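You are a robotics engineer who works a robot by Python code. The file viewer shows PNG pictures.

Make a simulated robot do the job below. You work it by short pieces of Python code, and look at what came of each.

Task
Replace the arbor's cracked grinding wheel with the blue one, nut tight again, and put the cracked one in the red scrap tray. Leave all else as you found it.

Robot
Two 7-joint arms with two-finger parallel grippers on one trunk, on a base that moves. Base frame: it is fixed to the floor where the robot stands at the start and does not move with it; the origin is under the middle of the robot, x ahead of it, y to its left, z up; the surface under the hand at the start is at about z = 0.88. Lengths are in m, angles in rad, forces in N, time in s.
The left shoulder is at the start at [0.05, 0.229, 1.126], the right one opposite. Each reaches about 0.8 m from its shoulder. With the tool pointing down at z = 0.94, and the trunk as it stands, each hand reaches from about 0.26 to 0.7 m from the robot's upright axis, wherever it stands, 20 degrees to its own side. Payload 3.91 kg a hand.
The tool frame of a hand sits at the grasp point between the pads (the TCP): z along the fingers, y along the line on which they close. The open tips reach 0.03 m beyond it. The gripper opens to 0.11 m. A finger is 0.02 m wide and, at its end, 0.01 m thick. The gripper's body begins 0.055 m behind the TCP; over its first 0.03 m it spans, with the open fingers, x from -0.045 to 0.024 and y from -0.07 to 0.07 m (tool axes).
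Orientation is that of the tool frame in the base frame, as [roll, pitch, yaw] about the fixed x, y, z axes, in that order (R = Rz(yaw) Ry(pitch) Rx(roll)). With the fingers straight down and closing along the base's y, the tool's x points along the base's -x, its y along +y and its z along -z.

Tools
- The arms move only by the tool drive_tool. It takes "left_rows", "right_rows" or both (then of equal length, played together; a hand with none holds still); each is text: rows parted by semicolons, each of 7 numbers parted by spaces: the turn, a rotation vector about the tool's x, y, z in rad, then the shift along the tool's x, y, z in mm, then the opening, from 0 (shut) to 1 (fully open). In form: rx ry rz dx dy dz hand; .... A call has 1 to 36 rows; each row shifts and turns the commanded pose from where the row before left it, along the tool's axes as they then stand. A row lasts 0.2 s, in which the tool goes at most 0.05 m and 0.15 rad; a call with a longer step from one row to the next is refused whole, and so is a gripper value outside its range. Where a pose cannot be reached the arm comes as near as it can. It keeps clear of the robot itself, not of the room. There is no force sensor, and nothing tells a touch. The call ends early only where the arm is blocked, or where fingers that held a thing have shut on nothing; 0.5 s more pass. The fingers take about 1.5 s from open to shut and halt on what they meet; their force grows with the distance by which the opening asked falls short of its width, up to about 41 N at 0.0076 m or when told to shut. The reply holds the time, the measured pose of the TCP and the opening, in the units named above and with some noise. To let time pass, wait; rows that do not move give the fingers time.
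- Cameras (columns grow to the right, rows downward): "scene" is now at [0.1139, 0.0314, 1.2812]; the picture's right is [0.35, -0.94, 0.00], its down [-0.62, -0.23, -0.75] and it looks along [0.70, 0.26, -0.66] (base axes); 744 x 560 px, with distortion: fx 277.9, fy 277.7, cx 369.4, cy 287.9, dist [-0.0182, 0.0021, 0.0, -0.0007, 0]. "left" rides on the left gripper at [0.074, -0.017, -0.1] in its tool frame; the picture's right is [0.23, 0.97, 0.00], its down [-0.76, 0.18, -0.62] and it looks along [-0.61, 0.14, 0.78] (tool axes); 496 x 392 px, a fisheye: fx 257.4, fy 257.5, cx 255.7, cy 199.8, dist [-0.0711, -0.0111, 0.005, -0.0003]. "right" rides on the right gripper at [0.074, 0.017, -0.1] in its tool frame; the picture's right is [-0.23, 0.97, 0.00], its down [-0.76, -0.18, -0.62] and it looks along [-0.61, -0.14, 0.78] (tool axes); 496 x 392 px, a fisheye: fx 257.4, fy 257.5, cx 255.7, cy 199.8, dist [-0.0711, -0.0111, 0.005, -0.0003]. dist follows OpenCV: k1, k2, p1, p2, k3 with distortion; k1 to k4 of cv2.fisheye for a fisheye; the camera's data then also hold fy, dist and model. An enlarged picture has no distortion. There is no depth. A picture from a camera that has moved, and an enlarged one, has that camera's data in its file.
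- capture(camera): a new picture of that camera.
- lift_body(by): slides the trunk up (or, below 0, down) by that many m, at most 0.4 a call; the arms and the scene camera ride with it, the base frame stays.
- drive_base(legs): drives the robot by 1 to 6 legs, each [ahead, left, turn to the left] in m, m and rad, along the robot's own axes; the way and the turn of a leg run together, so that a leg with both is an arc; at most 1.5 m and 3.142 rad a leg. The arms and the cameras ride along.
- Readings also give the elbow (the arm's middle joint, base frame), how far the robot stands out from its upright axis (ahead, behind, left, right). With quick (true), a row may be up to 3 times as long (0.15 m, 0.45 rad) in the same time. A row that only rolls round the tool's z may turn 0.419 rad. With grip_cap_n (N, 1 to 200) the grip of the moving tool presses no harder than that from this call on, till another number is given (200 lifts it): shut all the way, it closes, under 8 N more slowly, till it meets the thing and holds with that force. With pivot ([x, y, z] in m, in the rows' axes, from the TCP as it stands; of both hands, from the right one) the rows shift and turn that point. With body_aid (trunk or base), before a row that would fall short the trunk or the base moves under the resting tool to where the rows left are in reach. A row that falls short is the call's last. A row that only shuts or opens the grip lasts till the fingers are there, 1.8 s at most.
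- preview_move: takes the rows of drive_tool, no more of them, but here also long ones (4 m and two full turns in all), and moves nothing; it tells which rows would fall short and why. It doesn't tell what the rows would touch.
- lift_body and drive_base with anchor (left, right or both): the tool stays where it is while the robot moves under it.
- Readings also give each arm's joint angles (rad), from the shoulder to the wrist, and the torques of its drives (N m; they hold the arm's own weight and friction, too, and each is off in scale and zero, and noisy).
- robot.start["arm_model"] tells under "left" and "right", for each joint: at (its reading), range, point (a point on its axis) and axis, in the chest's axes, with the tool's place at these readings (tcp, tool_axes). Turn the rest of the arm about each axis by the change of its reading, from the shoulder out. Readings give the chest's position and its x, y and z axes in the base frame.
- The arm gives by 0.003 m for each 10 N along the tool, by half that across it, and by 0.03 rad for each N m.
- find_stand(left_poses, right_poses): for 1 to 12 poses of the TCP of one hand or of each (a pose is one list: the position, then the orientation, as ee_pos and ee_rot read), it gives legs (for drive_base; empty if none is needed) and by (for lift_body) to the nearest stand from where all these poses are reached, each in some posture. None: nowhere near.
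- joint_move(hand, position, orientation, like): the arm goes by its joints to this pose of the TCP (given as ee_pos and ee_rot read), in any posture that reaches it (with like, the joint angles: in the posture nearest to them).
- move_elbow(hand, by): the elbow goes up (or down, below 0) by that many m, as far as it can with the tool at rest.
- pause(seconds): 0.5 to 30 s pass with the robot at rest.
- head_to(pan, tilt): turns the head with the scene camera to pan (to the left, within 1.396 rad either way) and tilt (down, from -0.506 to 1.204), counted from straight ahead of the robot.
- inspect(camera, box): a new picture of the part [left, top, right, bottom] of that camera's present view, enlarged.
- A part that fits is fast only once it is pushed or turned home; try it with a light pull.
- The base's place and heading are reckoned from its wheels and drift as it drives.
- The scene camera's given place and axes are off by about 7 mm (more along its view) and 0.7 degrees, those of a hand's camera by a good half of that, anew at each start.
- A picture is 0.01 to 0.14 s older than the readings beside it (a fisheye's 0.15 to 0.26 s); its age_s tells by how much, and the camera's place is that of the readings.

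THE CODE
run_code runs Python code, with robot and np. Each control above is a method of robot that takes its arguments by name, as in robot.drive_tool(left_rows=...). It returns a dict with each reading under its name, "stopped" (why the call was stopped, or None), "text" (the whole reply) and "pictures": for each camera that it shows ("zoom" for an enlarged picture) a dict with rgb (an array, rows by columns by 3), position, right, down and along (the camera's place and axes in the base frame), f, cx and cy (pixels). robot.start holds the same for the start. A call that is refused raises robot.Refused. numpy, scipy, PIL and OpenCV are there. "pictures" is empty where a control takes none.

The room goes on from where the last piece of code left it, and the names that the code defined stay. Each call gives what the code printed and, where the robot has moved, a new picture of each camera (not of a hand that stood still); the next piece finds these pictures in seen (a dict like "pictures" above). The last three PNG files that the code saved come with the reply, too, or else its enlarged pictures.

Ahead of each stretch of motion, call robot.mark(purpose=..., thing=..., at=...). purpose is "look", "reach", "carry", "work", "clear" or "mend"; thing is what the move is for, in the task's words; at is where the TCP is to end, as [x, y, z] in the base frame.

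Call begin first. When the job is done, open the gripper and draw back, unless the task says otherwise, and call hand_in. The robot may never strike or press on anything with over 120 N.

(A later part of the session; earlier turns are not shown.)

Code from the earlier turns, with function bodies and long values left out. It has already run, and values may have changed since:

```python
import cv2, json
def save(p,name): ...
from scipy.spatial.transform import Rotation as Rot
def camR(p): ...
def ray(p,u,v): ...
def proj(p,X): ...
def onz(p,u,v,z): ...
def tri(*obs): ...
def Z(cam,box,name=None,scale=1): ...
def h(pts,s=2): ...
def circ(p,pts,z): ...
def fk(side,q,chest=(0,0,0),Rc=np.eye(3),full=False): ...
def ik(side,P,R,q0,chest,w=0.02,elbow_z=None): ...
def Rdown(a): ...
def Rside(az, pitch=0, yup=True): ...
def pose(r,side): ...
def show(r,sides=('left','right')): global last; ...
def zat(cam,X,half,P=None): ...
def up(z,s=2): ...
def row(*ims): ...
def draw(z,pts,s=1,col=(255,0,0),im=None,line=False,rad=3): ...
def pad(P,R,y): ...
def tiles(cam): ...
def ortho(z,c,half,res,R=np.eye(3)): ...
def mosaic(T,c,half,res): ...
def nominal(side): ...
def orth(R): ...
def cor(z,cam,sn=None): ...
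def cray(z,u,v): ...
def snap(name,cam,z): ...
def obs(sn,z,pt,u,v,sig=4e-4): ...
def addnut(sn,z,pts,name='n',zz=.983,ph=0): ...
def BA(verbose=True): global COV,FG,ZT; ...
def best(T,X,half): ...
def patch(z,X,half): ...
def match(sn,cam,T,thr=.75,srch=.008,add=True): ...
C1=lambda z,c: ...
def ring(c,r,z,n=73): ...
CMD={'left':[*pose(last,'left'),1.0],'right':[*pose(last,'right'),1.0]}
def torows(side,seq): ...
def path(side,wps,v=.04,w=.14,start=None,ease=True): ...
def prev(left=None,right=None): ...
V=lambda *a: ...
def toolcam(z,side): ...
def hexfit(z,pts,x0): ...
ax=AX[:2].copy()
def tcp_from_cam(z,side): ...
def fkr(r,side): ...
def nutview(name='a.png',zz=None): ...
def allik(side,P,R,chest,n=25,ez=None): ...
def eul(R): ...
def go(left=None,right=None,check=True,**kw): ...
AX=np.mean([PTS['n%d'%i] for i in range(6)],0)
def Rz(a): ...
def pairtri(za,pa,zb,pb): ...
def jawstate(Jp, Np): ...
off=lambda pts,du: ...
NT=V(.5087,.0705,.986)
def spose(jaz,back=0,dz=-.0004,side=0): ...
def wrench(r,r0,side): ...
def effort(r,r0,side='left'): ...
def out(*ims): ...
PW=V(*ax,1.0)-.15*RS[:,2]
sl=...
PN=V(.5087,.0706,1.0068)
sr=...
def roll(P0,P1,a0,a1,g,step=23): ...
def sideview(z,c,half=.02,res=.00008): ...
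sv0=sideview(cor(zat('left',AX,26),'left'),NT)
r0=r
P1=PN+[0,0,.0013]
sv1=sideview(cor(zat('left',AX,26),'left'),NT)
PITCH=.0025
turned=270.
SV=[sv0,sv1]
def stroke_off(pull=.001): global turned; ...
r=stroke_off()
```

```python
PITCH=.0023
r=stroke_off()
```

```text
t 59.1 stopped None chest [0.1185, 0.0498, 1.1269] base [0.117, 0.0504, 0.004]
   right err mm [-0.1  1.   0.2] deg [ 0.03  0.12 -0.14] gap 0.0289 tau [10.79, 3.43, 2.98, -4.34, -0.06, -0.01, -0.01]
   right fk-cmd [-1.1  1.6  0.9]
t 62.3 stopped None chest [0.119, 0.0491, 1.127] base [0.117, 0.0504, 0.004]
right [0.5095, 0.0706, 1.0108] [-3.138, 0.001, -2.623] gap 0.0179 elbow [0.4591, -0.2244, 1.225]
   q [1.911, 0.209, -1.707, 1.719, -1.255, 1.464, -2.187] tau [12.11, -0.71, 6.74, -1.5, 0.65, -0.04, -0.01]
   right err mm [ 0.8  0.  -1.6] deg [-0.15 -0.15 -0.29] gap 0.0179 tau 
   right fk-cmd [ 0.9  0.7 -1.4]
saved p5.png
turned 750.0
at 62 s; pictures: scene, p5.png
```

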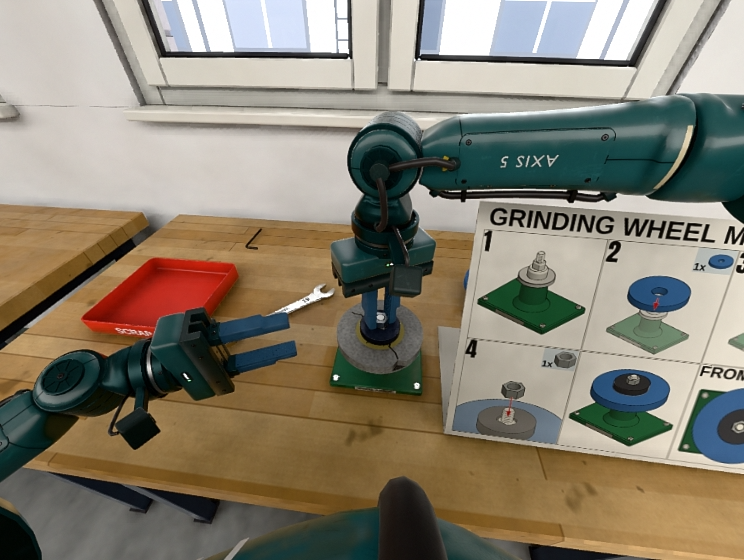

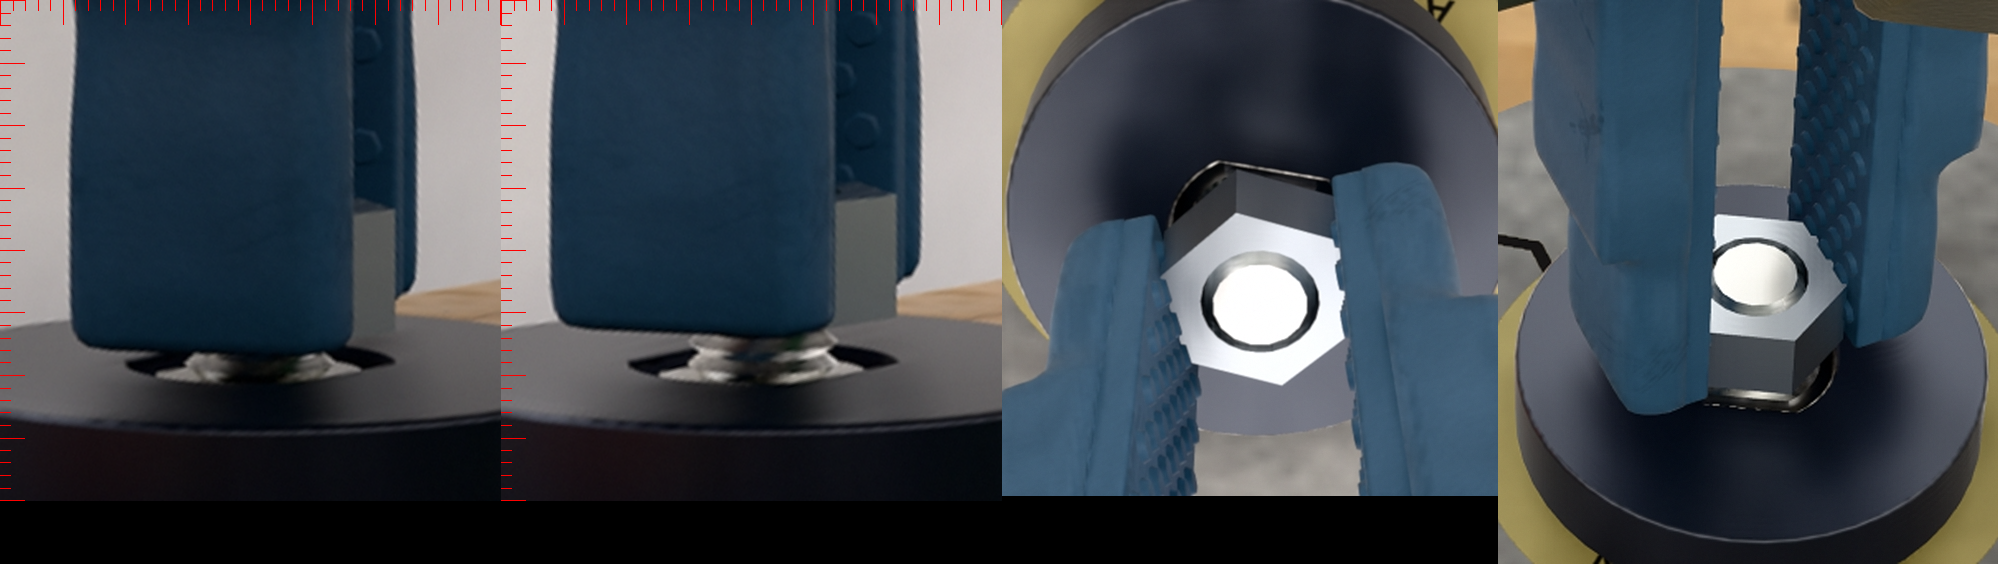

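```python
PITCH=.00175
def gray(im): return im.astype(np.float32).mean(2)
def nut_top(sv):
    # top edge of the nut's face right of the near finger, against the blue far finger; flange edge as datum
    c=sv[:,362:388].astype(float).mean(1);f=c[:,0]/(c[:,2]+1);v=30+np.argmax(f[30:]>.75)
    g=gray(sv[410:455,230:280]).mean(1);vf=410+np.argmin(np.diff(g))
    return (vf-v)*.00008
H0=nut_top(SV[-1])-.0046;print([round((nut_top(s)-H0)*1e3,2) for s in SV[1:]])
rise=.0046
def stroke_off(pull=.0012):
    global turned,rise
    P0=PN+[0,-.0004,rise-.0006]
    r=go(right=[(CMD['right'][0],CMD['right'][1],.26)]+roll(CMD['right'][0],P0,210,-30,.26),quiet=True)
    assert not r['stopped']
    r=go(right=[(P0,Rdown(-30),0)]+roll(P0,P0+[0,0,PITCH*240/360+pull],-30,210,0),quiet=True);turned+=240
    SV.append(sideview(cor(zat('left',AX,26),'left'),NT))
    new=nut_top(SV[-1])-H0;d=new-rise;rise=new;print('turned',turned,'rise',round(rise*1e3,2),'step',round(d*1e3,2),'elbow',r['right_elbow'])
    return (not r['stopped']) and .0007<d<.0017 and r['right_finger_gap']<.0187 and r['right_elbow'][2]>1.2
for i in range(3):
    if not stroke_off(): break
out(SV[-2],SV[-1],zat('right',AX,45),zat('scene',AX,24)['rgb'][:,120:620])
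```

```text
[np.float64(2.28), np.float64(3.56), np.float64(4.6)]
t 65.6 stopped None chest [0.1186, 0.0492, 1.1265] base [0.117, 0.0504, 0.004]
   right err mm [-1.   1.4  0.1] deg [ 0.06  0.03 -0.31] gap 0.0292 tau [11.03, 2.68, 2.9, -4.69, 0.0, 0.07, 0.02]
   right fk-cmd [-1.7  1.4 -0.4]
t 68.8 stopped None chest [0.1191, 0.0496, 1.1262] base [0.117, 0.0504, 0.004]
   right err mm [ 0.6  0.4 -1.6] deg [-0.04 -0.22 -0.34] gap 0.0178 tau [12.42, -0.66, 6.72, -1.31, 0.57, -0.07, -0.06]
   right fk-cmd [ 1.   1.  -1.7]
turned 990.0 rise 5.8 step 1.2 elbow [0.463, -0.2254, 1.2241]
t 72.0 stopped None chest [0.1186, 0.0497, 1.1257] base [0.117, 0.0504, 0.004]
   right err mm [-0.1  1.2 -0.5] deg [ 0.02 -0.01 -0.19] gap 0.029 tau [11.17, 2.6, 3.07, -4.81, -0.03, -0.12, 0.02]
   right fk-cmd [-0.1  2.1 -0.7]
t 75.3 stopped None chest [0.1189, 0.0495, 1.126] base [0.117, 0.0504, 0.004]
   right err mm [ 1.9  0.  -2.4] deg [-0.21 -0.05 -0.17] gap 0.0177 tau [12.86, -0.66, 6.96, -1.9, 0.36, -0.43, -0.03]
   right fk-cmd [ 0.7  1.  -2. ]
turned 1230.0 rise 7.0 step 1.2 elbow [0.4571, -0.2243, 1.2268]
t 78.5 stopped None chest [0.1187, 0.0497, 1.1258] base [0.117, 0.0504, 0.004]
   right err mm [-1.3  0.1 -0.4] deg [ 0.04 -0.22 -0.08] gap 0.0291 tau [11.12, 3.31, 3.16, -4.23, -0.02, -0.11, 0.02]
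   right fk-cmd [-0.2  0.5 -0.5]
t 81.7 stopped None chest [0.1186, 0.049, 1.1274] base [0.1169, 0.0504, 0.004]
   right err mm [ 1.6 -0.3 -0.9] deg [-0.03 -0.02  0.34] gap 0.0181 tau [12.29, 1.08, 6.01, -2.41, -0.06, 0.0, 0.0]
   right fk-cmd [0.3 0.3 0.2]
turned 1470.0 rise 9.4 step 2.4 elbow [0.4615, -0.2251, 1.2235]
saved p6.png
at 82 s; pictures: scene, right, p6.png
```

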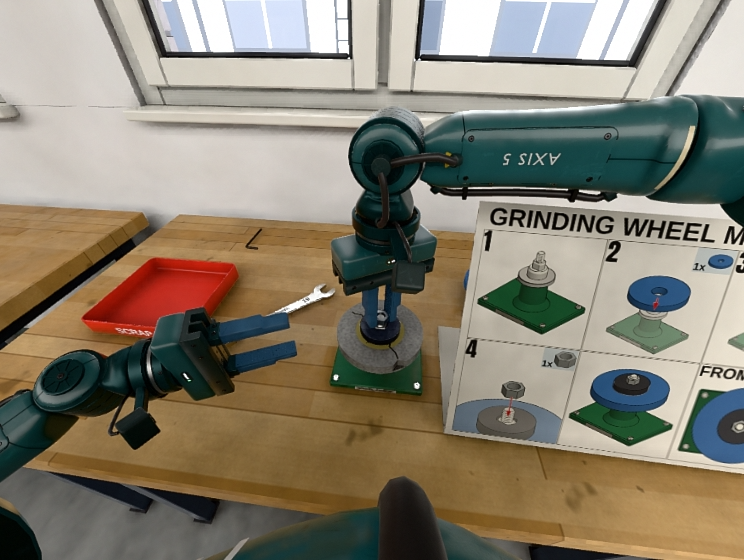

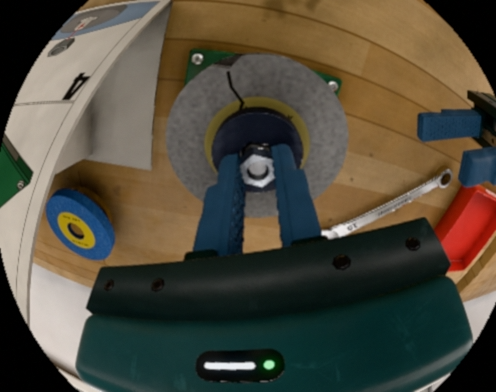

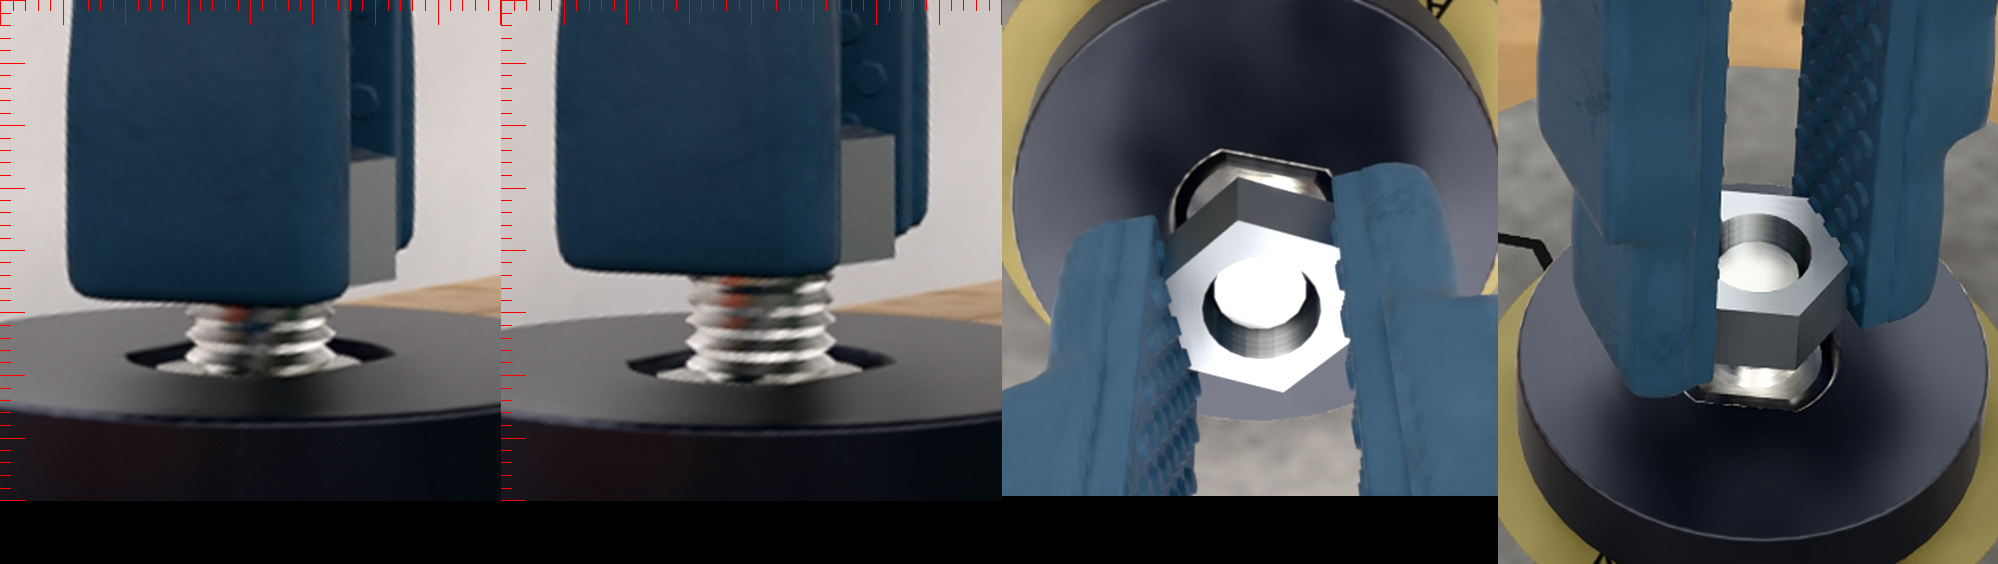

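```python
NUT_OFF=dict(cmd=[np.copy(x) for x in CMD['right'][:2]],fk=fkr(last,'right')[0],rise=rise,z=zat('right',AX,45),sv=SV[-1])
ch=np.array(last['chest position']);qL=np.array(last['left_joint angles']);qR=np.array(last['right_joint angles'])
print(last['trunk travel left (down, up)'])
CT0=V(.558,-.033,1.143);CT1=V(.548,-.455,1.143);CB0=V(.405,-.029,.881)
def dcard(X):
    e1=CT1-CT0;e2=CB0-CT0;s=np.clip((X-CT0)@e1/(e1@e1),0,1);t=np.clip((X-CT0)@e2/(e2@e2),0,1);return np.linalg.norm(X-CT0-s*e1-t*e2)
def armcard(q,c,side='right'):
    pts=fk(side,q,c,full=True)[2];return round(dcard(pts[3]),3),round(min(dcard(pts[3]+(pts[5]-pts[3])*t) for t in np.linspace(0,1,20)),3)
for up_ in (0,.1,.15):
    c2=ch+[0,0,up_];print('up',up_)
    for az in (-65,-50,-35):
        for ez in (.95,1.0,1.05,1.1):
            q,e=ik('left',V(*ax,.957)-.065*Rside(az)[:,2],Rside(az,0,False),qL,c2,w=.003,elbow_z=ez);print('  L',az,q.round(2),round(e,3),fk('left',q,c2,full=True)[2][3].round(3))
BW=V(.688,-.149,.924)
for up_ in (.1,.15):
  for psi in (90,45,0):
    for a_ in (psi+90,psi-90):
      for ez in (1.26,1.3,1.34):
        c2=ch+[0,0,up_];q,e=ik('right',BW+Rz(psi)@V(.037,0,.025),Rdown(a_),np.r_[qR[:6],np.radians(40-a_)],c2,w=.003,elbow_z=ez);print('  R',up_,psi,a_,q.round(2),round(e,3),fk('right',q,c2,full=True)[2][3].round(3),armcard(q,c2))
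```

```text
[-0.346, 0.157]
up 0
  L -65 [ 0.12  0.99 -0.62  2.29  2.11 -0.23  0.3 ] 0.0 [0.206 0.53  0.95 ]
  L -65 [ 0.32  1.1  -0.87  2.29  2.86 -0.13 -0.39] 0.001 [0.229 0.547 0.984]
  L -65 [ 0.32  1.1  -0.87  2.29  2.86 -0.13 -0.39] 0.002 [0.229 0.547 0.985]
  L -65 [ 0.32  1.1  -0.87  2.29  2.86 -0.13 -0.39] 0.004 [0.23  0.547 0.985]
  L -50 [ 0.09  0.99 -0.79  2.45 -0.52 -0.25  2.79] 0.0 [0.199 0.529 0.946]
  L -50 [ 0.19  1.03 -0.9   2.45 -0.7  -0.29  3.  ] 0.002 [0.213 0.536 0.96 ]
  L -50 [ 0.19  1.03 -0.9   2.45 -0.7  -0.29  3.  ] 0.004 [0.213 0.536 0.96 ]
  L -50 [ 0.19  1.03 -0.9   2.45 -0.7  -0.29  3.  ] 0.006 [0.213 0.536 0.961]
  L -35 [ 0.37  0.91 -1.28  2.51 -0.88 -0.83  3.  ] 0.028 [0.249 0.512 0.939]
  L -35 [ 0.38  0.91 -1.29  2.51 -0.88 -0.83  3.  ] 0.028 [0.249 0.512 0.939]
  L -35 [-0.64 -0.4  -0.16  2.51  0.9  -0.89  0.36] 0.029 [0.014 0.154 0.888]
  L -35 [-0.64 -0.4  -0.16  2.51  0.9  -0.88  0.36] 0.029 [0.014 0.154 0.888]
up 0.1
  L -65 [-0.24  0.45 -0.24  2.02  1.85 -0.75  0.13] 0.0 [0.12 0.41 0.95]
  L -65 [-0.07  0.78 -0.58  2.02  2.35 -0.42 -0.21] 0.0 [0.17  0.489 0.999]
  L -65 [ 0.1   0.92 -0.82  2.02  2.86 -0.33 -0.64] 0.001 [0.203 0.516 1.03 ]
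  L -65 [ 0.1   0.92 -0.82  2.02  2.86 -0.33 -0.64] 0.002 [0.203 0.516 1.031]
  L -50 [-0.43  0.32 -0.24  2.16  1.6  -0.51  0.18] 0.0 [0.063 0.371 0.95 ]
  L -50 [-0.21  0.74 -0.62  2.16  2.86 -0.08 -0.86] 0.0 [0.136 0.479 0.993]
  L -50 [-0.21  0.74 -0.62  2.16  2.86 -0.08 -0.86] 0.001 [0.136 0.479 0.993]
  L -50 [-0.21  0.74 -0.62  2.16  2.86 -0.08 -0.86] 0.002 [0.136 0.479 0.993]
  L -35 [-0.55  0.22 -0.36  2.22  1.26 -0.21  0.3 ] 0.0 [0.025 0.338 0.959]
  L -35 [-0.49  0.35 -0.45  2.22  0.71 -0.07  0.93] 0.001 [0.046 0.377 0.96 ]
  L -35 [-0.47  0.4  -0.49  2.22  0.01 -0.05  1.66] 0.001 [0.053 0.389 0.961]
  L -35 [-0.36  0.56 -0.64  2.22 -1.24 -0.2   3.  ] 0.004 [0.089 0.431 0.969]
up 0.15
  L -65 [-0.28 -0.01  0.09  1.86  1.58 -1.22  0.01] 0.0 [0.102 0.276 0.974]
  L -65 [-0.23  0.46 -0.31  1.86  2.01 -0.74 -0.12] 0.0 [0.124 0.411 1.   ]
  L -65 [ 0.    0.79 -0.74  1.86  2.7  -0.46 -0.6 ] 0.0 [0.184 0.488 1.049]
  L -65 [ 0.06  0.83 -0.83  1.86  2.86 -0.44 -0.74] 0.001 [0.196 0.497 1.059]
  L -50 [-0.47  0.04 -0.07  1.99  1.62 -0.8  -0.07] 0.0 [0.047 0.288 0.992]
  L -50 [-0.41  0.34 -0.29  1.99  1.9  -0.49 -0.17] 0.0 [0.068 0.376 1.   ]
  L -50 [-0.24  0.66 -0.61  1.99  2.86 -0.22 -0.94] 0.0 [0.125 0.458 1.028]
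  L -50 [-0.24  0.66 -0.61  1.99  2.86 -0.22 -0.94] 0.001 [0.125 0.458 1.028]
  L -35 [-0.53  0.23 -0.37  2.05  2.06 -0.21 -0.5 ] 0.001 [0.03  0.34  1.006]
  L -35 [-0.54  0.2  -0.35  2.05  2.   -0.23 -0.45] 0.0 [0.027 0.334 1.006]
  L -35 [-0.47  0.35 -0.48  2.05  2.86 -0.11 -1.23] 0.001 [0.05  0.377 1.008]
  L -35 [-0.47  0.35 -0.48  2.05  2.86 -0.11 -1.23] 0.001 [0.05  0.377 1.008]
  R 0.1 90 180 [ 1.72  0.35 -2.18  1.17 -1.19  1.13 -2.46] 0.0 [ 0.464 -0.272  1.26 ] (np.float64(0.147), np.float64(0.06))
  R 0.1 90 180 [ 1.86  0.22 -2.52  1.17 -0.84  0.96 -2.58] 0.0 [ 0.466 -0.235  1.299] (np.float64(0.179), np.float64(0.075))
  R 0.1 90 180 [ 1.88  0.19 -2.57  1.17 -0.78  0.94 -2.6 ] 0.001 [ 0.466 -0.229  1.304] (np.float64(0.184), np.float64(0.076))
  R 0.1 90 0 [ 1.72  0.35 -2.18  1.17 -1.19  1.13  0.69] 0.0 [ 0.464 -0.272  1.26 ] (np.float64(0.147), np.float64(0.06))
  R 0.1 90 0 [ 1.86  0.22 -2.52  1.17 -0.84  0.96  0.56] 0.0 [ 0.466 -0.235  1.299] (np.float64(0.179), np.float64(0.075))
  R 0.1 90 0 [ 1.88  0.19 -2.57  1.17 -0.78  0.94  0.54] 0.001 [ 0.466 -0.229  1.304] (np.float64(0.184), np.float64(0.076))
  R 0.1 45 135 [ 1.72  0.27 -2.28  0.99 -1.04  1.12 -1.82] 0.0 [ 0.47  -0.249  1.26 ] (np.float64(0.143), np.float64(0.067))
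  R 0.1 45 135 [ 1.82  0.17 -2.57  0.99 -0.73  1.01 -1.92] 0.0 [ 0.471 -0.221  1.286] (np.float64(0.165), np.float64(0.079))
  R 0.1 45 135 [ 1.82  0.17 -2.57  0.99 -0.73  1.01 -1.92] 0.002 [ 0.471 -0.221  1.286] (np.float64(0.165), np.float64(0.079))
  R 0.1 45 -45 [ 1.72  0.27 -2.28  0.99 -1.04  1.12  1.33] 0.0 [ 0.47  -0.249  1.26 ] (np.float64(0.143), np.float64(0.067))
  R 0.1 45 -45 [ 1.82  0.17 -2.57  0.99 -0.73  1.01  1.22] 0.0 [ 0.471 -0.221  1.286] (np.float64(0.165), np.float64(0.079))
  R 0.1 45 -45 [ 1.82  0.17 -2.57  0.99 -0.73  1.01  1.22] 0.002 [ 0.471 -0.221  1.286] (np.float64(0.165), np.float64(0.079))
  R 0.1 0 90 [ 1.72  0.28 -2.34  0.92 -0.96  1.12 -1.13] 0.0 [ 0.469 -0.251  1.26 ] (np.float64(0.143), np.float64(0.07))
  R 0.1 0 90 [ 1.79  0.2  -2.57  0.92 -0.72  1.04 -1.21] 0.001 [ 0.471 -0.231  1.277] (np.float64(0.158), np.float64(0.078))
  R 0.1 0 90 [ 1.79  0.2  -2.57  0.92 -0.72  1.04 -1.21] 0.002 [ 0.471 -0.231  1.278] (np.float64(0.158), np.float64(0.078))
  R 0.1 0 -90 [ 1.72  0.28 -2.34  0.92 -0.96  1.12  2.01] 0.0 [ 0.469 -0.251  1.26 ] (np.float64(0.143), np.float64(0.07))
  R 0.1 0 -90 [ 1.79  0.2  -2.57  0.92 -0.72  1.04  1.93] 0.001 [ 0.471 -0.231  1.277] (np.float64(0.158), np.float64(0.078))
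  R 0.1 0 -90 [ 1.79  0.2  -2.57  0.92 -0.72  1.04  1.93] 0.002 [ 0.471 -0.231  1.278] (np.float64(0.158), np.float64(0.078))
  R 0.15 90 180 [ 1.54  0.36 -2.03  1.09 -1.37  1.14 -2.45] 0.0 [ 0.465 -0.273  1.26 ] (np.float64(0.146), np.float64(0.06))
  R 0.15 90 180 [ 1.69  0.26 -2.38  1.09 -1.03  0.97 -2.52] 0.0 [ 0.471 -0.245  1.3  ] (np.float64(0.177), np.float64(0.076))
  R 0.15 90 180 [ 1.76  0.17 -2.57  1.09 -0.81  0.89 -2.6 ] 0.001 [ 0.473 -0.223  1.318] (np.float64(0.193), np.float64(0.082))
  R 0.15 90 0 [ 1.54  0.36 -2.03  1.09 -1.37  1.14  0.69] 0.0 [ 0.465 -0.273  1.26 ] (np.float64(0.146), np.float64(0.06))
  R 0.15 90 0 [ 1.69  0.26 -2.38  1.09 -1.03  0.97  0.62] 0.0 [ 0.471 -0.245  1.3  ] (np.float64(0.177), np.float64(0.076))
  R 0.15 90 0 [ 1.76  0.17 -2.57  1.09 -0.81  0.89  0.54] 0.001 [ 0.473 -0.223  1.318] (np.float64(0.193), np.float64(0.082))
  R 0.15 45 135 [ 1.55  0.29 -2.11  0.91 -1.23  1.13 -1.8 ] 0.0 [ 0.47  -0.251  1.26 ] (np.float64(0.143), np.float64(0.067))
  R 0.15 45 135 [ 1.69  0.15 -2.57  0.91 -0.74  0.96 -1.94] 0.0 [ 0.477 -0.214  1.299] (np.float64(0.174), np.float64(0.086))
  R 0.15 45 135 [ 1.7   0.15 -2.57  0.91 -0.75  0.96 -1.93] 0.001 [ 0.477 -0.214  1.299] (np.float64(0.174), np.float64(0.086))
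  R 0.15 45 -45 [ 1.55  0.29 -2.11  0.91 -1.23  1.13  1.34] 0.0 [ 0.47  -0.251  1.26 ] (np.float64(0.143), np.float64(0.067))
  R 0.15 45 -45 [ 1.69  0.15 -2.57  0.91 -0.74  0.96  1.21] 0.0 [ 0.477 -0.214  1.299] (np.float64(0.174), np.float64(0.086))
  R 0.15 45 -45 [ 1.7   0.15 -2.57  0.91 -0.75  0.96  1.21] 0.001 [ 0.477 -0.215  1.299] (np.float64(0.174), np.float64(0.086))
  R 0.15 0 90 [ 1.55  0.29 -2.16  0.83 -1.16  1.13 -1.12] 0.0 [ 0.47  -0.253  1.26 ] (np.float64(0.143), np.float64(0.07))
  R 0.15 0 90 [ 1.67  0.17 -2.57  0.83 -0.73  0.99 -1.23] 0.0 [ 0.476 -0.223  1.29 ] (np.float64(0.166), np.float64(0.085))
  R 0.15 0 90 [ 1.67  0.17 -2.57  0.83 -0.73  0.99 -1.23] 0.002 [ 0.476 -0.223  1.291] (np.float64(0.167), np.float64(0.085))
  R 0.15 0 -90 [ 1.55  0.29 -2.16  0.83 -1.16  1.13  2.02] 0.0 [ 0.47  -0.253  1.26 ] (np.float64(0.143), np.float64(0.07))
  R 0.15 0 -90 [ 1.67  0.17 -2.57  0.83 -0.73  0.99  1.91] 0.0 [ 0.476 -0.223  1.29 ] (np.float64(0.166), np.float64(0.085))
  R 0.15 0 -90 [ 1.67  0.17 -2.57  0.83 -0.73  0.99  1.91] 0.002 [ 0.476 -0.223  1.291] (np.float64(0.167), np.float64(0.085))
at 82 s; pictures: 309_zoom.png
```

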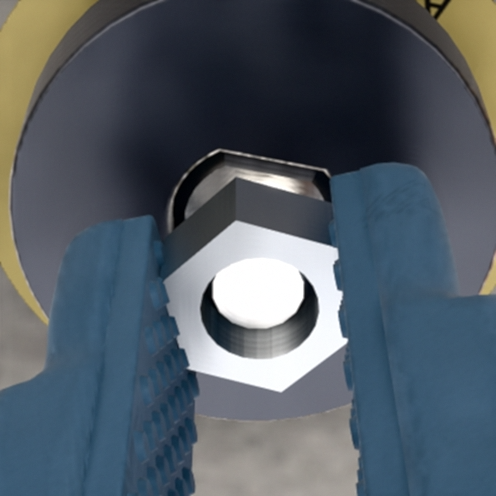

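```python
R210=Rdown(210);NPK=V(.388,.048,.9108)
robot.mark(purpose='carry',thing='nut',at=NPK.tolist())
Pc=CMD['right'][0].copy()
r=go(right=[(Pc+[0,0,.004],R210,0)],quiet=True)
new=nut_top(sideview(cor(zat('left',AX,26),'left'),NT))-H0;print('rise',new)
assert new>.012
r=go(right=path('right',[(Pc+[0,0,.022],R210,0)],v=.015),quiet=True)
r=robot.lift_body(by=.11,anchor='both');print(r['text']);show(r,())
for s in('left','right'): print(s,((fkr(r,s)[0]-CMD[s][0])*1e3).round(1),np.degrees(Rot.from_matrix(fkr(r,s)[1]@CMD[s][1].T).as_rotvec()).round(2))
sr=path('right',[(V(.42,.053,1.025),R210,0),(NPK+[0,0,.05],R210,0),(NPK+[0,0,.012],R210,0)],v=.035)
prev(right=sr)
```

```text
t 82.1 stopped None chest [0.1188, 0.049, 1.1274] base [0.117, 0.0504, 0.004]
   right err mm [ 0.3 -1.1 -2.2] deg [-0.07 -0.17  0.17] gap 0.0181 tau [12.86, 0.44, 5.99, -1.85, 0.31, 0.03, 0.05]
   right fk-cmd [-0.3 -0.1 -2. ]
rise 0.010440000000000001
Traceback (most recent call last):
  File "code42", line 7, in <module>
    assert new>.012
           ^^^^^^^^
AssertionError
at 82 s; pictures: scene, 313_zoom.png
```

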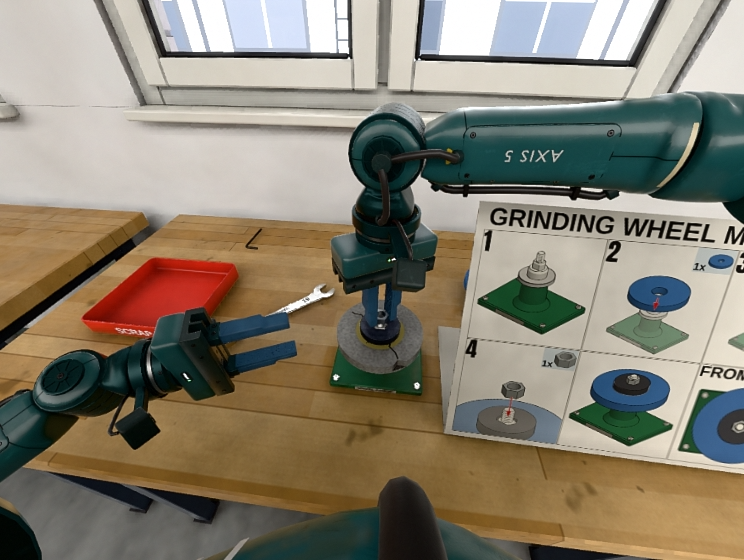

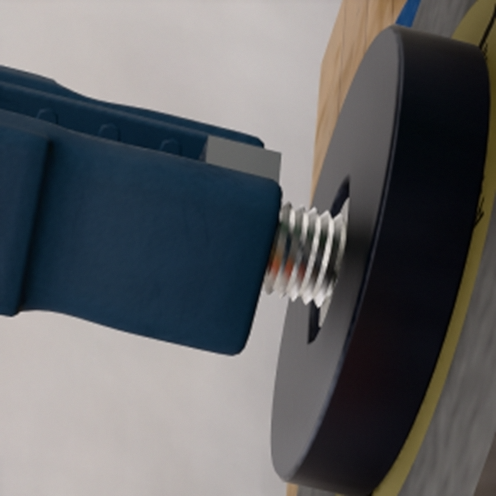

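```python
r=robot.pause(seconds=.5);show(r,('right',));print(((fkr(r,'right')[0]-CMD['right'][0])*1e3).round(1))
sv=sideview(cor(zat('left',AX,26),'left'),NT);new=nut_top(sv)-H0;print('rise',new);out(sv)
assert new>.012
r=go(right=path('right',[(Pc+[0,0,.022],R210,0)],v=.015),quiet=True)
r=robot.lift_body(by=.11,anchor='both');print(r['text']);show(r,())
for s in('left','right'): print(s,((fkr(r,s)[0]-CMD[s][0])*1e3).round(1),np.degrees(Rot.from_matrix(fkr(r,s)[1]@CMD[s][1].T).as_rotvec()).round(2))
sr=path('right',[(V(.42,.053,1.025),R210,0),(NPK+[0,0,.05],R210,0),(NPK+[0,0,.012],R210,0)],v=.035)
prev(right=sr)
```

```text
t 82.6 stopped None chest [0.1188, 0.049, 1.1274] base [0.117, 0.0504, 0.004]
right [0.509, 0.0691, 1.0174] [-3.139, 0.002, -2.615] gap 0.0181 elbow [0.4601, -0.2247, 1.2249]
   q [1.906, 0.216, -1.681, 1.719, -1.255, 1.489, -2.194] tau [12.67, -0.04, 5.78, -1.7, 0.3, -0.01, 0.01]
[-0.1 -0.1 -1.3]
rise 0.012119999999999999
saved p7.png
t 83.5 stopped None chest [0.1186, 0.049, 1.1274] base [0.117, 0.0504, 0.004]
   right err mm [-0.5 -0.5 -2. ] deg [-0.13 -0.07  0.17] gap 0.0181 tau [12.48, 0.34, 5.66, -2.68, 0.03, -0.02, 0.0]
   right fk-cmd [-0.2 -0.  -0.9]
time_s: 85.7
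left_ee_pos: [0.4453, 0.2043, 0.9982]
left_ee_rot: [-1.568, 0.0, -2.705]
left_finger_gap: 0.0448
left_joint angles: [-0.452, 0.731, -0.038, 2.161, 2.206, -0.73, -0.016]
left_joint torques: [2.96, 5.35, 3.22, 3.84, 0.9, 0.04, 0.08]
left_elbow: [0.0844, 0.4843, 1.0155]
right_ee_pos: [0.5083, 0.0719, 1.0362]
right_ee_rot: [-3.139, 0.0, -2.615]
right_finger_gap: 0.0181
right_joint angles: [1.775, 0.195, -1.813, 1.751, -1.407, 1.339, -2.154]
right_joint torques: [13.1, 0.11, 6.2, -1.11, 0.05, 0.03, 0.0]
right_elbow: [0.4692, -0.2201, 1.2896]
trunk travel left (down, up): [-0.456, 0.047]
robot x, y, heading: [0.117, 0.0504, 0.004]
stands out: [0.438, 0.295, 0.507, 0.324]
chest position: [0.1185, 0.0494, 1.2341]
chest axes: [[1.0, 0.0022, 0.0], [-0.0022, 1.0, 0.0], [0.0, 0.0, 1.0]]
head pan, tilt: [0.101, 0.721]
t 85.7 stopped None chest [0.1185, 0.0494, 1.2341] base [0.117, 0.0504, 0.004]
left [-0.1 -1.  -1.3] [-0.05 -0.11  0.03]
right [-0.6  1.2 -1.3] [ 0.03 -0.1   0.21]
7 rows: every row is in reach
at 86 s; pictures: scene, right, p7.png
```

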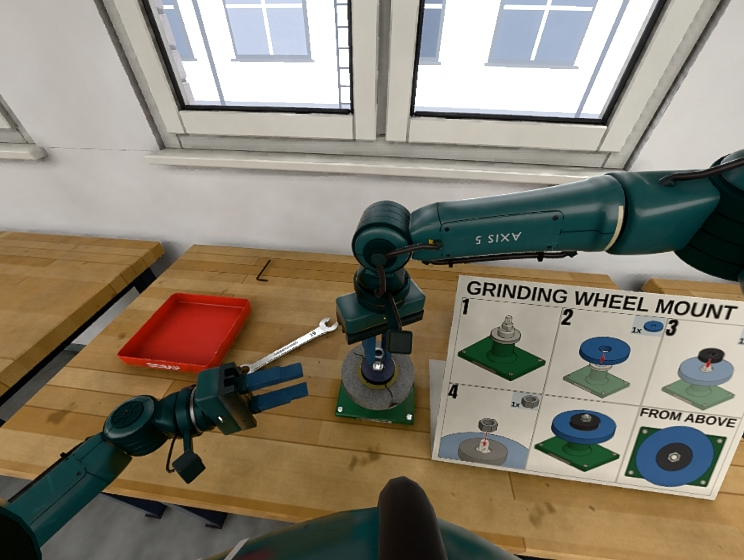

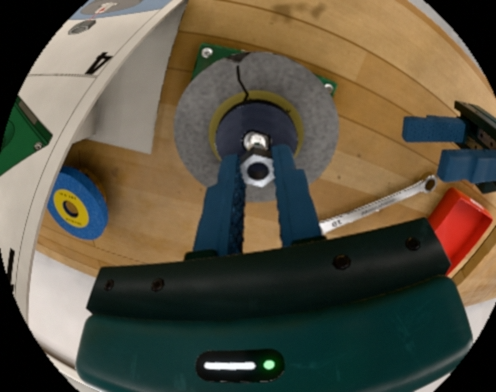

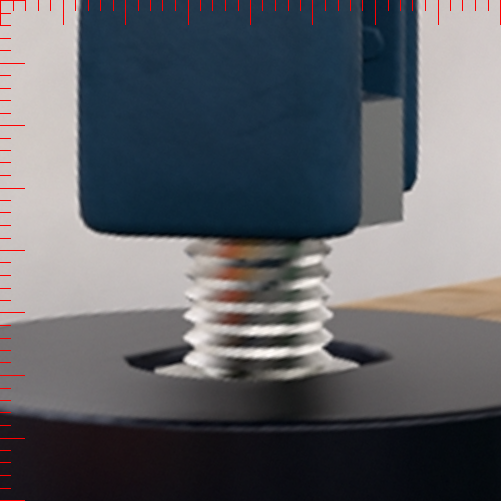

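```python
r=go(right=sr+[(NPK+[0,0,.004],R210,0),(NPK+[0,0,.0003],R210,0),(NPK+[0,0,.0003],R210,0)])
NB=V(*NPK[:2],.885)
zl=cor(zat('left',AX-[0,0,.01],40),'left');zs=cor(zat('scene',AX-[0,0,.01],22),'scene')
out(zat('scene',NB,20),zat('right',NB,45),ortho(zs,[*ax,.976],.034,.00012)[0])
```

```text
t 87.8 stopped None chest [0.1181, 0.0488, 1.2366] base [0.117, 0.0504, 0.004]
right [0.3876, 0.0496, 0.9105] [-3.139, 0.002, -2.615] gap 0.0181 elbow [0.4795, -0.2072, 1.229]
   q [1.58, 0.147, -2.065, 2.077, -1.819, 1.141, -1.682] tau [9.66, -0.99, 4.49, 0.47, -0.12, -0.26, 0.02]
   right err mm [-0.4  1.6 -0.6] deg [-0.07 -0.17  0.17] gap 0.0181 tau 
   right fk-cmd [-0.4 -0.1 -1. ]
saved p8.png
at 88 s; pictures: scene, right, p8.png
```

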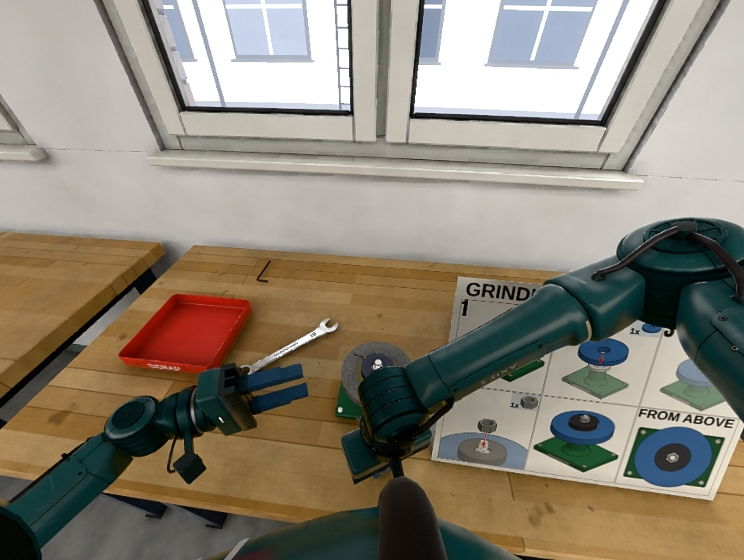

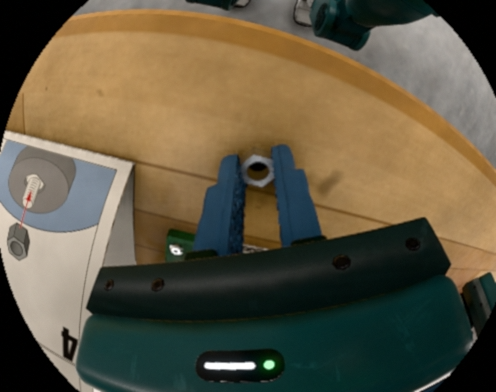

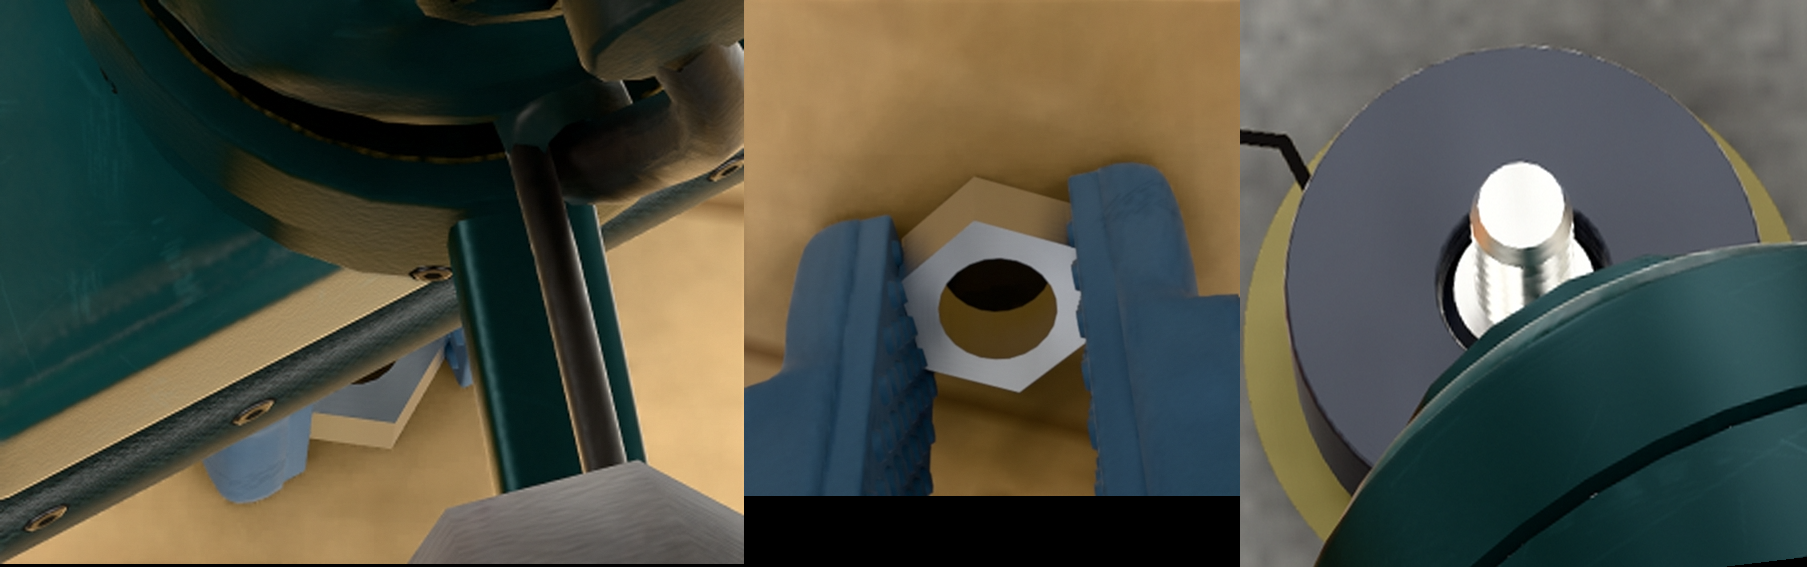

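```python
robot.mark(purpose='clear',thing='nut',at=(NPK+[0,0,.05]).tolist())
r=go(right=[(CMD['right'][0],R210,.28)],quiet=True);NPK_fk=fkr(r,'right')[0]
zn=zat('right',NB,45)
PF=V(.5087,.0704,.9968)
robot.mark(purpose='reach',thing='flange',at=PF.tolist())
sr=path('right',[(NPK+[0,0,.05],R210,.28),(V(.415,.053,1.025),R210,.5),(V(.48,.066,1.04),R210,.64),(PF+[0,0,.025],R210,.66)],v=.035)
r=go(right=sr+[(PF+[0,0,.01],R210,.66),(PF,R210,.66),(PF,R210,.66)])
zf=zat('right',[*ax,.976],75);zs=cor(zat('scene',[*ax,.976],30),'scene')
zt_=toolcam(zf,'right')
out(zn,draw(zt_,ring([0,0],.0285,.0208),line=True),sideview(cor(zat('left',AX-[0,0,.01],48),'left'),[*ax,.976],.04,.00016),ortho(zs,[*ax,.976],.034,.00014)[0])
```

```text
t 88.4 stopped None chest [0.1182, 0.0489, 1.2365] base [0.117, 0.0504, 0.004]
   right err mm [-0.1  1.6 -0.8] deg [-0.07 -0.17  0.17] gap 0.0308 tau [9.69, -0.43, 4.36, 0.8, 0.02, -0.28, -0.04]
   right fk-cmd [-0.4  0.2 -1.1]
t 90.7 stopped None chest [0.1187, 0.0484, 1.2361] base [0.117, 0.0504, 0.004]
right [0.5082, 0.0709, 0.9958] [3.14, -0.002, -2.611] gap 0.0723 elbow [0.4733, -0.218, 1.2693]
   q [1.696, 0.182, -1.862, 1.735, -1.485, 1.286, -2.145] tau [12.09, -0.53, 5.61, -1.13, -0.11, -0.15, 0.03]
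   right err mm [-0.5  0.5 -1. ] deg [0.02 0.14 0.4 ] gap 0.0723 tau 
   right fk-cmd [-0.6  0.  -0.3]
saved p9.png
at 91 s; pictures: scene, right, p9.png
```

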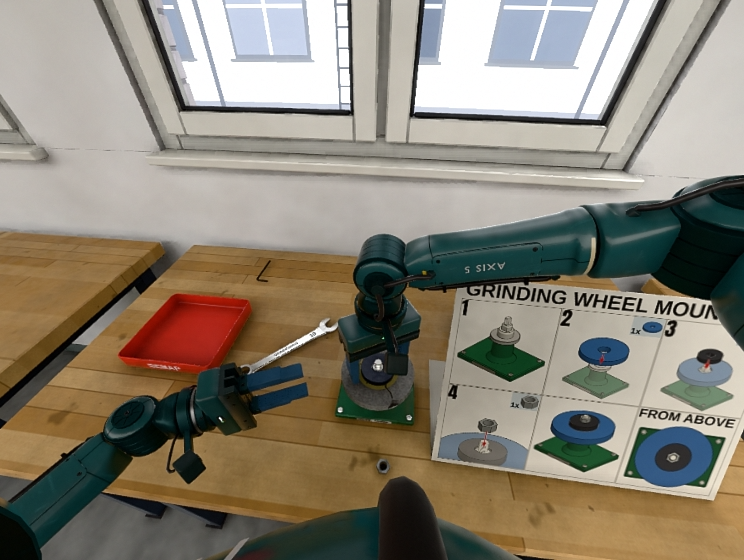

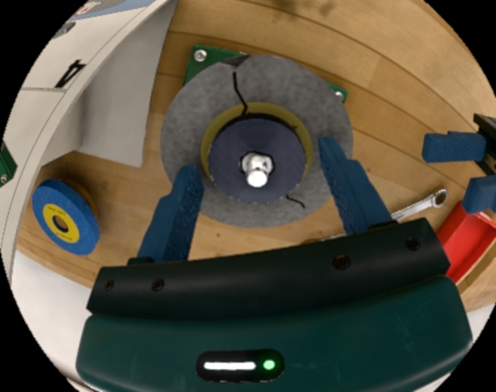

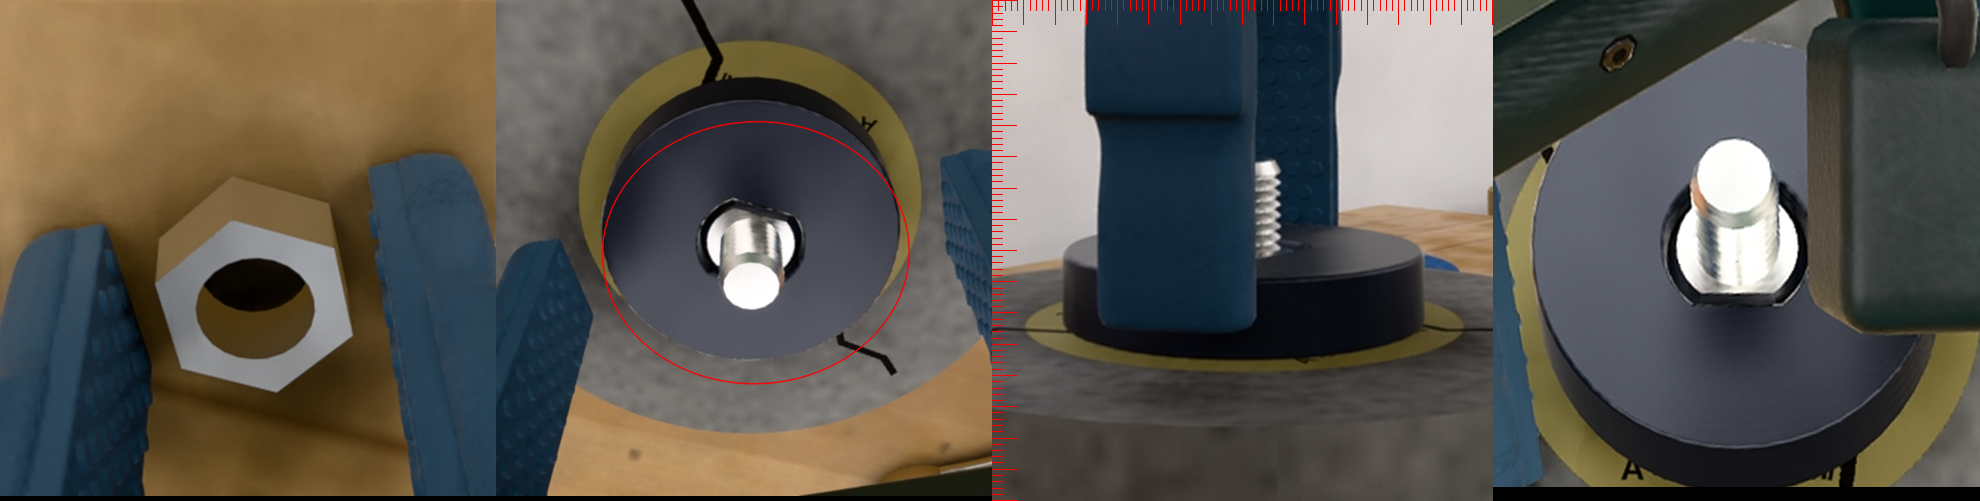

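```python
r=go(right=[(PF,R210,0)],quiet=True);FL_fk=fkr(r,'right')[0]
zf0=zat('right',[*ax,.976],75);zf0b=zat('right',[*ax,.976],32)
zt_=toolcam(zf0,'right')
out(draw(zt_,ring([0,0],.0285,.0208),line=True),zf0b,sideview(cor(zat('left',AX-[0,0,.01],48),'left'),[*ax,.976],.04,.00016))
```

```text
t 91.8 stopped None chest [0.1187, 0.0481, 1.2361] base [0.117, 0.0504, 0.004]
   right err mm [ 0.5 -0.3 -1.8] deg [-0.26  0.05  0.11] gap 0.0573 tau [12.52, -1.17, 6.27, -0.62, 0.04, -0.63, -0.01]
   right fk-cmd [ 0.4 -1.  -0.2]
saved p10.png
at 92 s; pictures: scene, right, p10.png
```

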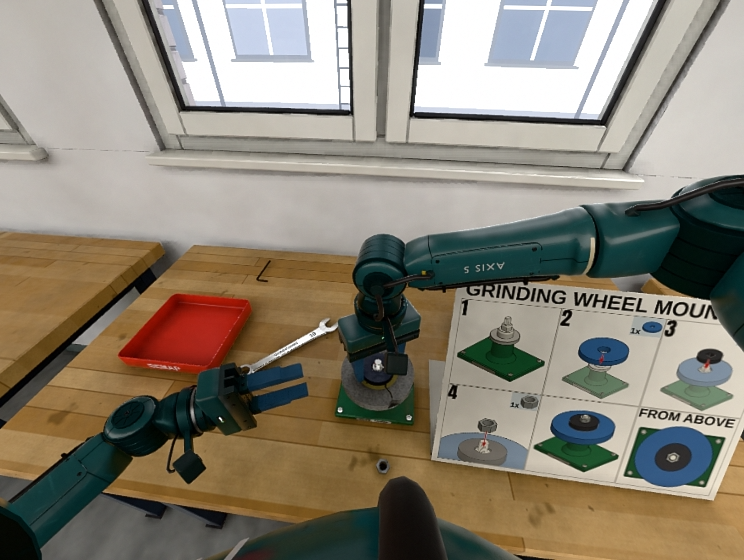

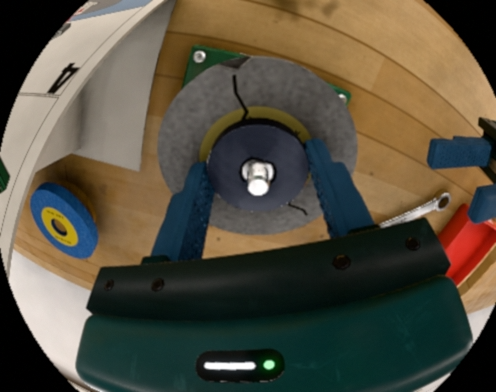

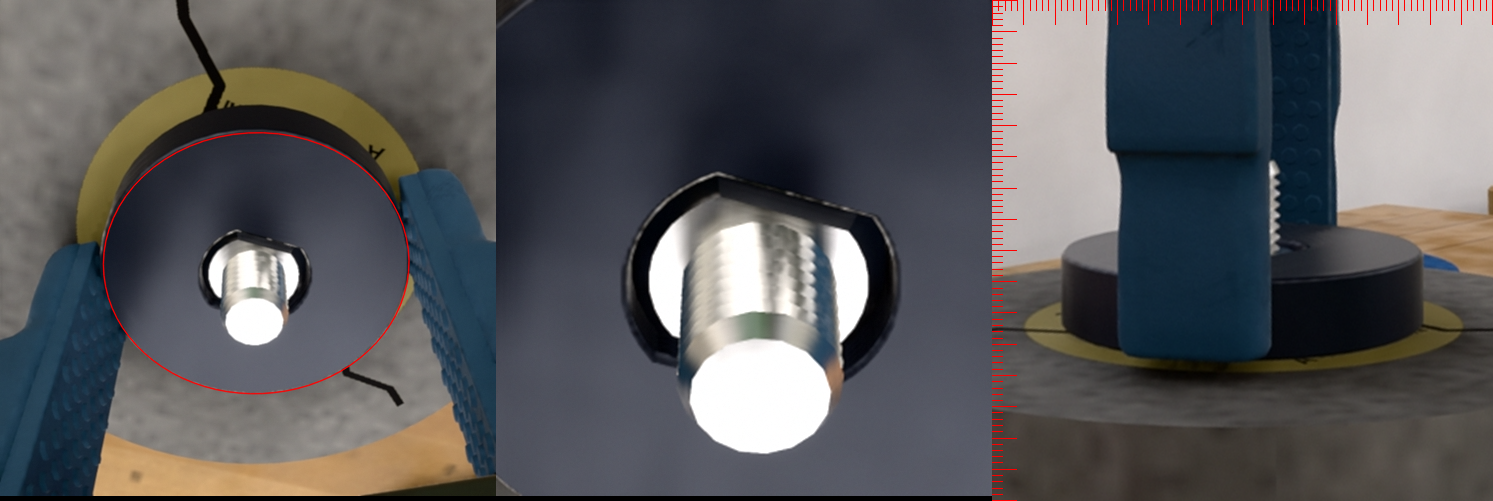

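```python
FPK=V(.385,.128,.9129)
robot.mark(purpose='carry',thing='flange',at=FPK.tolist())
PF2=PF+[.0006,-.0009,0];r0=last
r=go(right=[(PF2+[0,0,z],R210,0) for z in (.001,.005,.012,.022,.033,.039)]);wrench(r,r0,'right')
out(zat('right',[*ax,1.0],75),sideview(cor(zat('left',AX+[0,0,.005],55),'left'),[*ax,.991],.04,.00016))
```

```text
t 93.5 stopped None chest [0.1188, 0.0483, 1.2364] base [0.117, 0.0504, 0.004]
right [0.5085, 0.0702, 1.0346] [-3.139, -0.003, -2.616] gap 0.0573 elbow [0.4737, -0.2209, 1.2903]
   q [1.773, 0.194, -1.822, 1.749, -1.407, 1.335, -2.157] tau [13.68, 0.09, 6.14, -1.88, 0.01, 0.04, 0.05]
   right err mm [-0.8  0.7 -1.2] deg [-0.21  0.07  0.11] gap 0.0573 tau 
   right fk-cmd [-0.8 -0.5 -0.7]
   exerted F [ 3.9 -0.9  2.7] M [-0.49  0.72 -0.06]
saved p11.png
at 93 s; pictures: scene, right, p11.png
```

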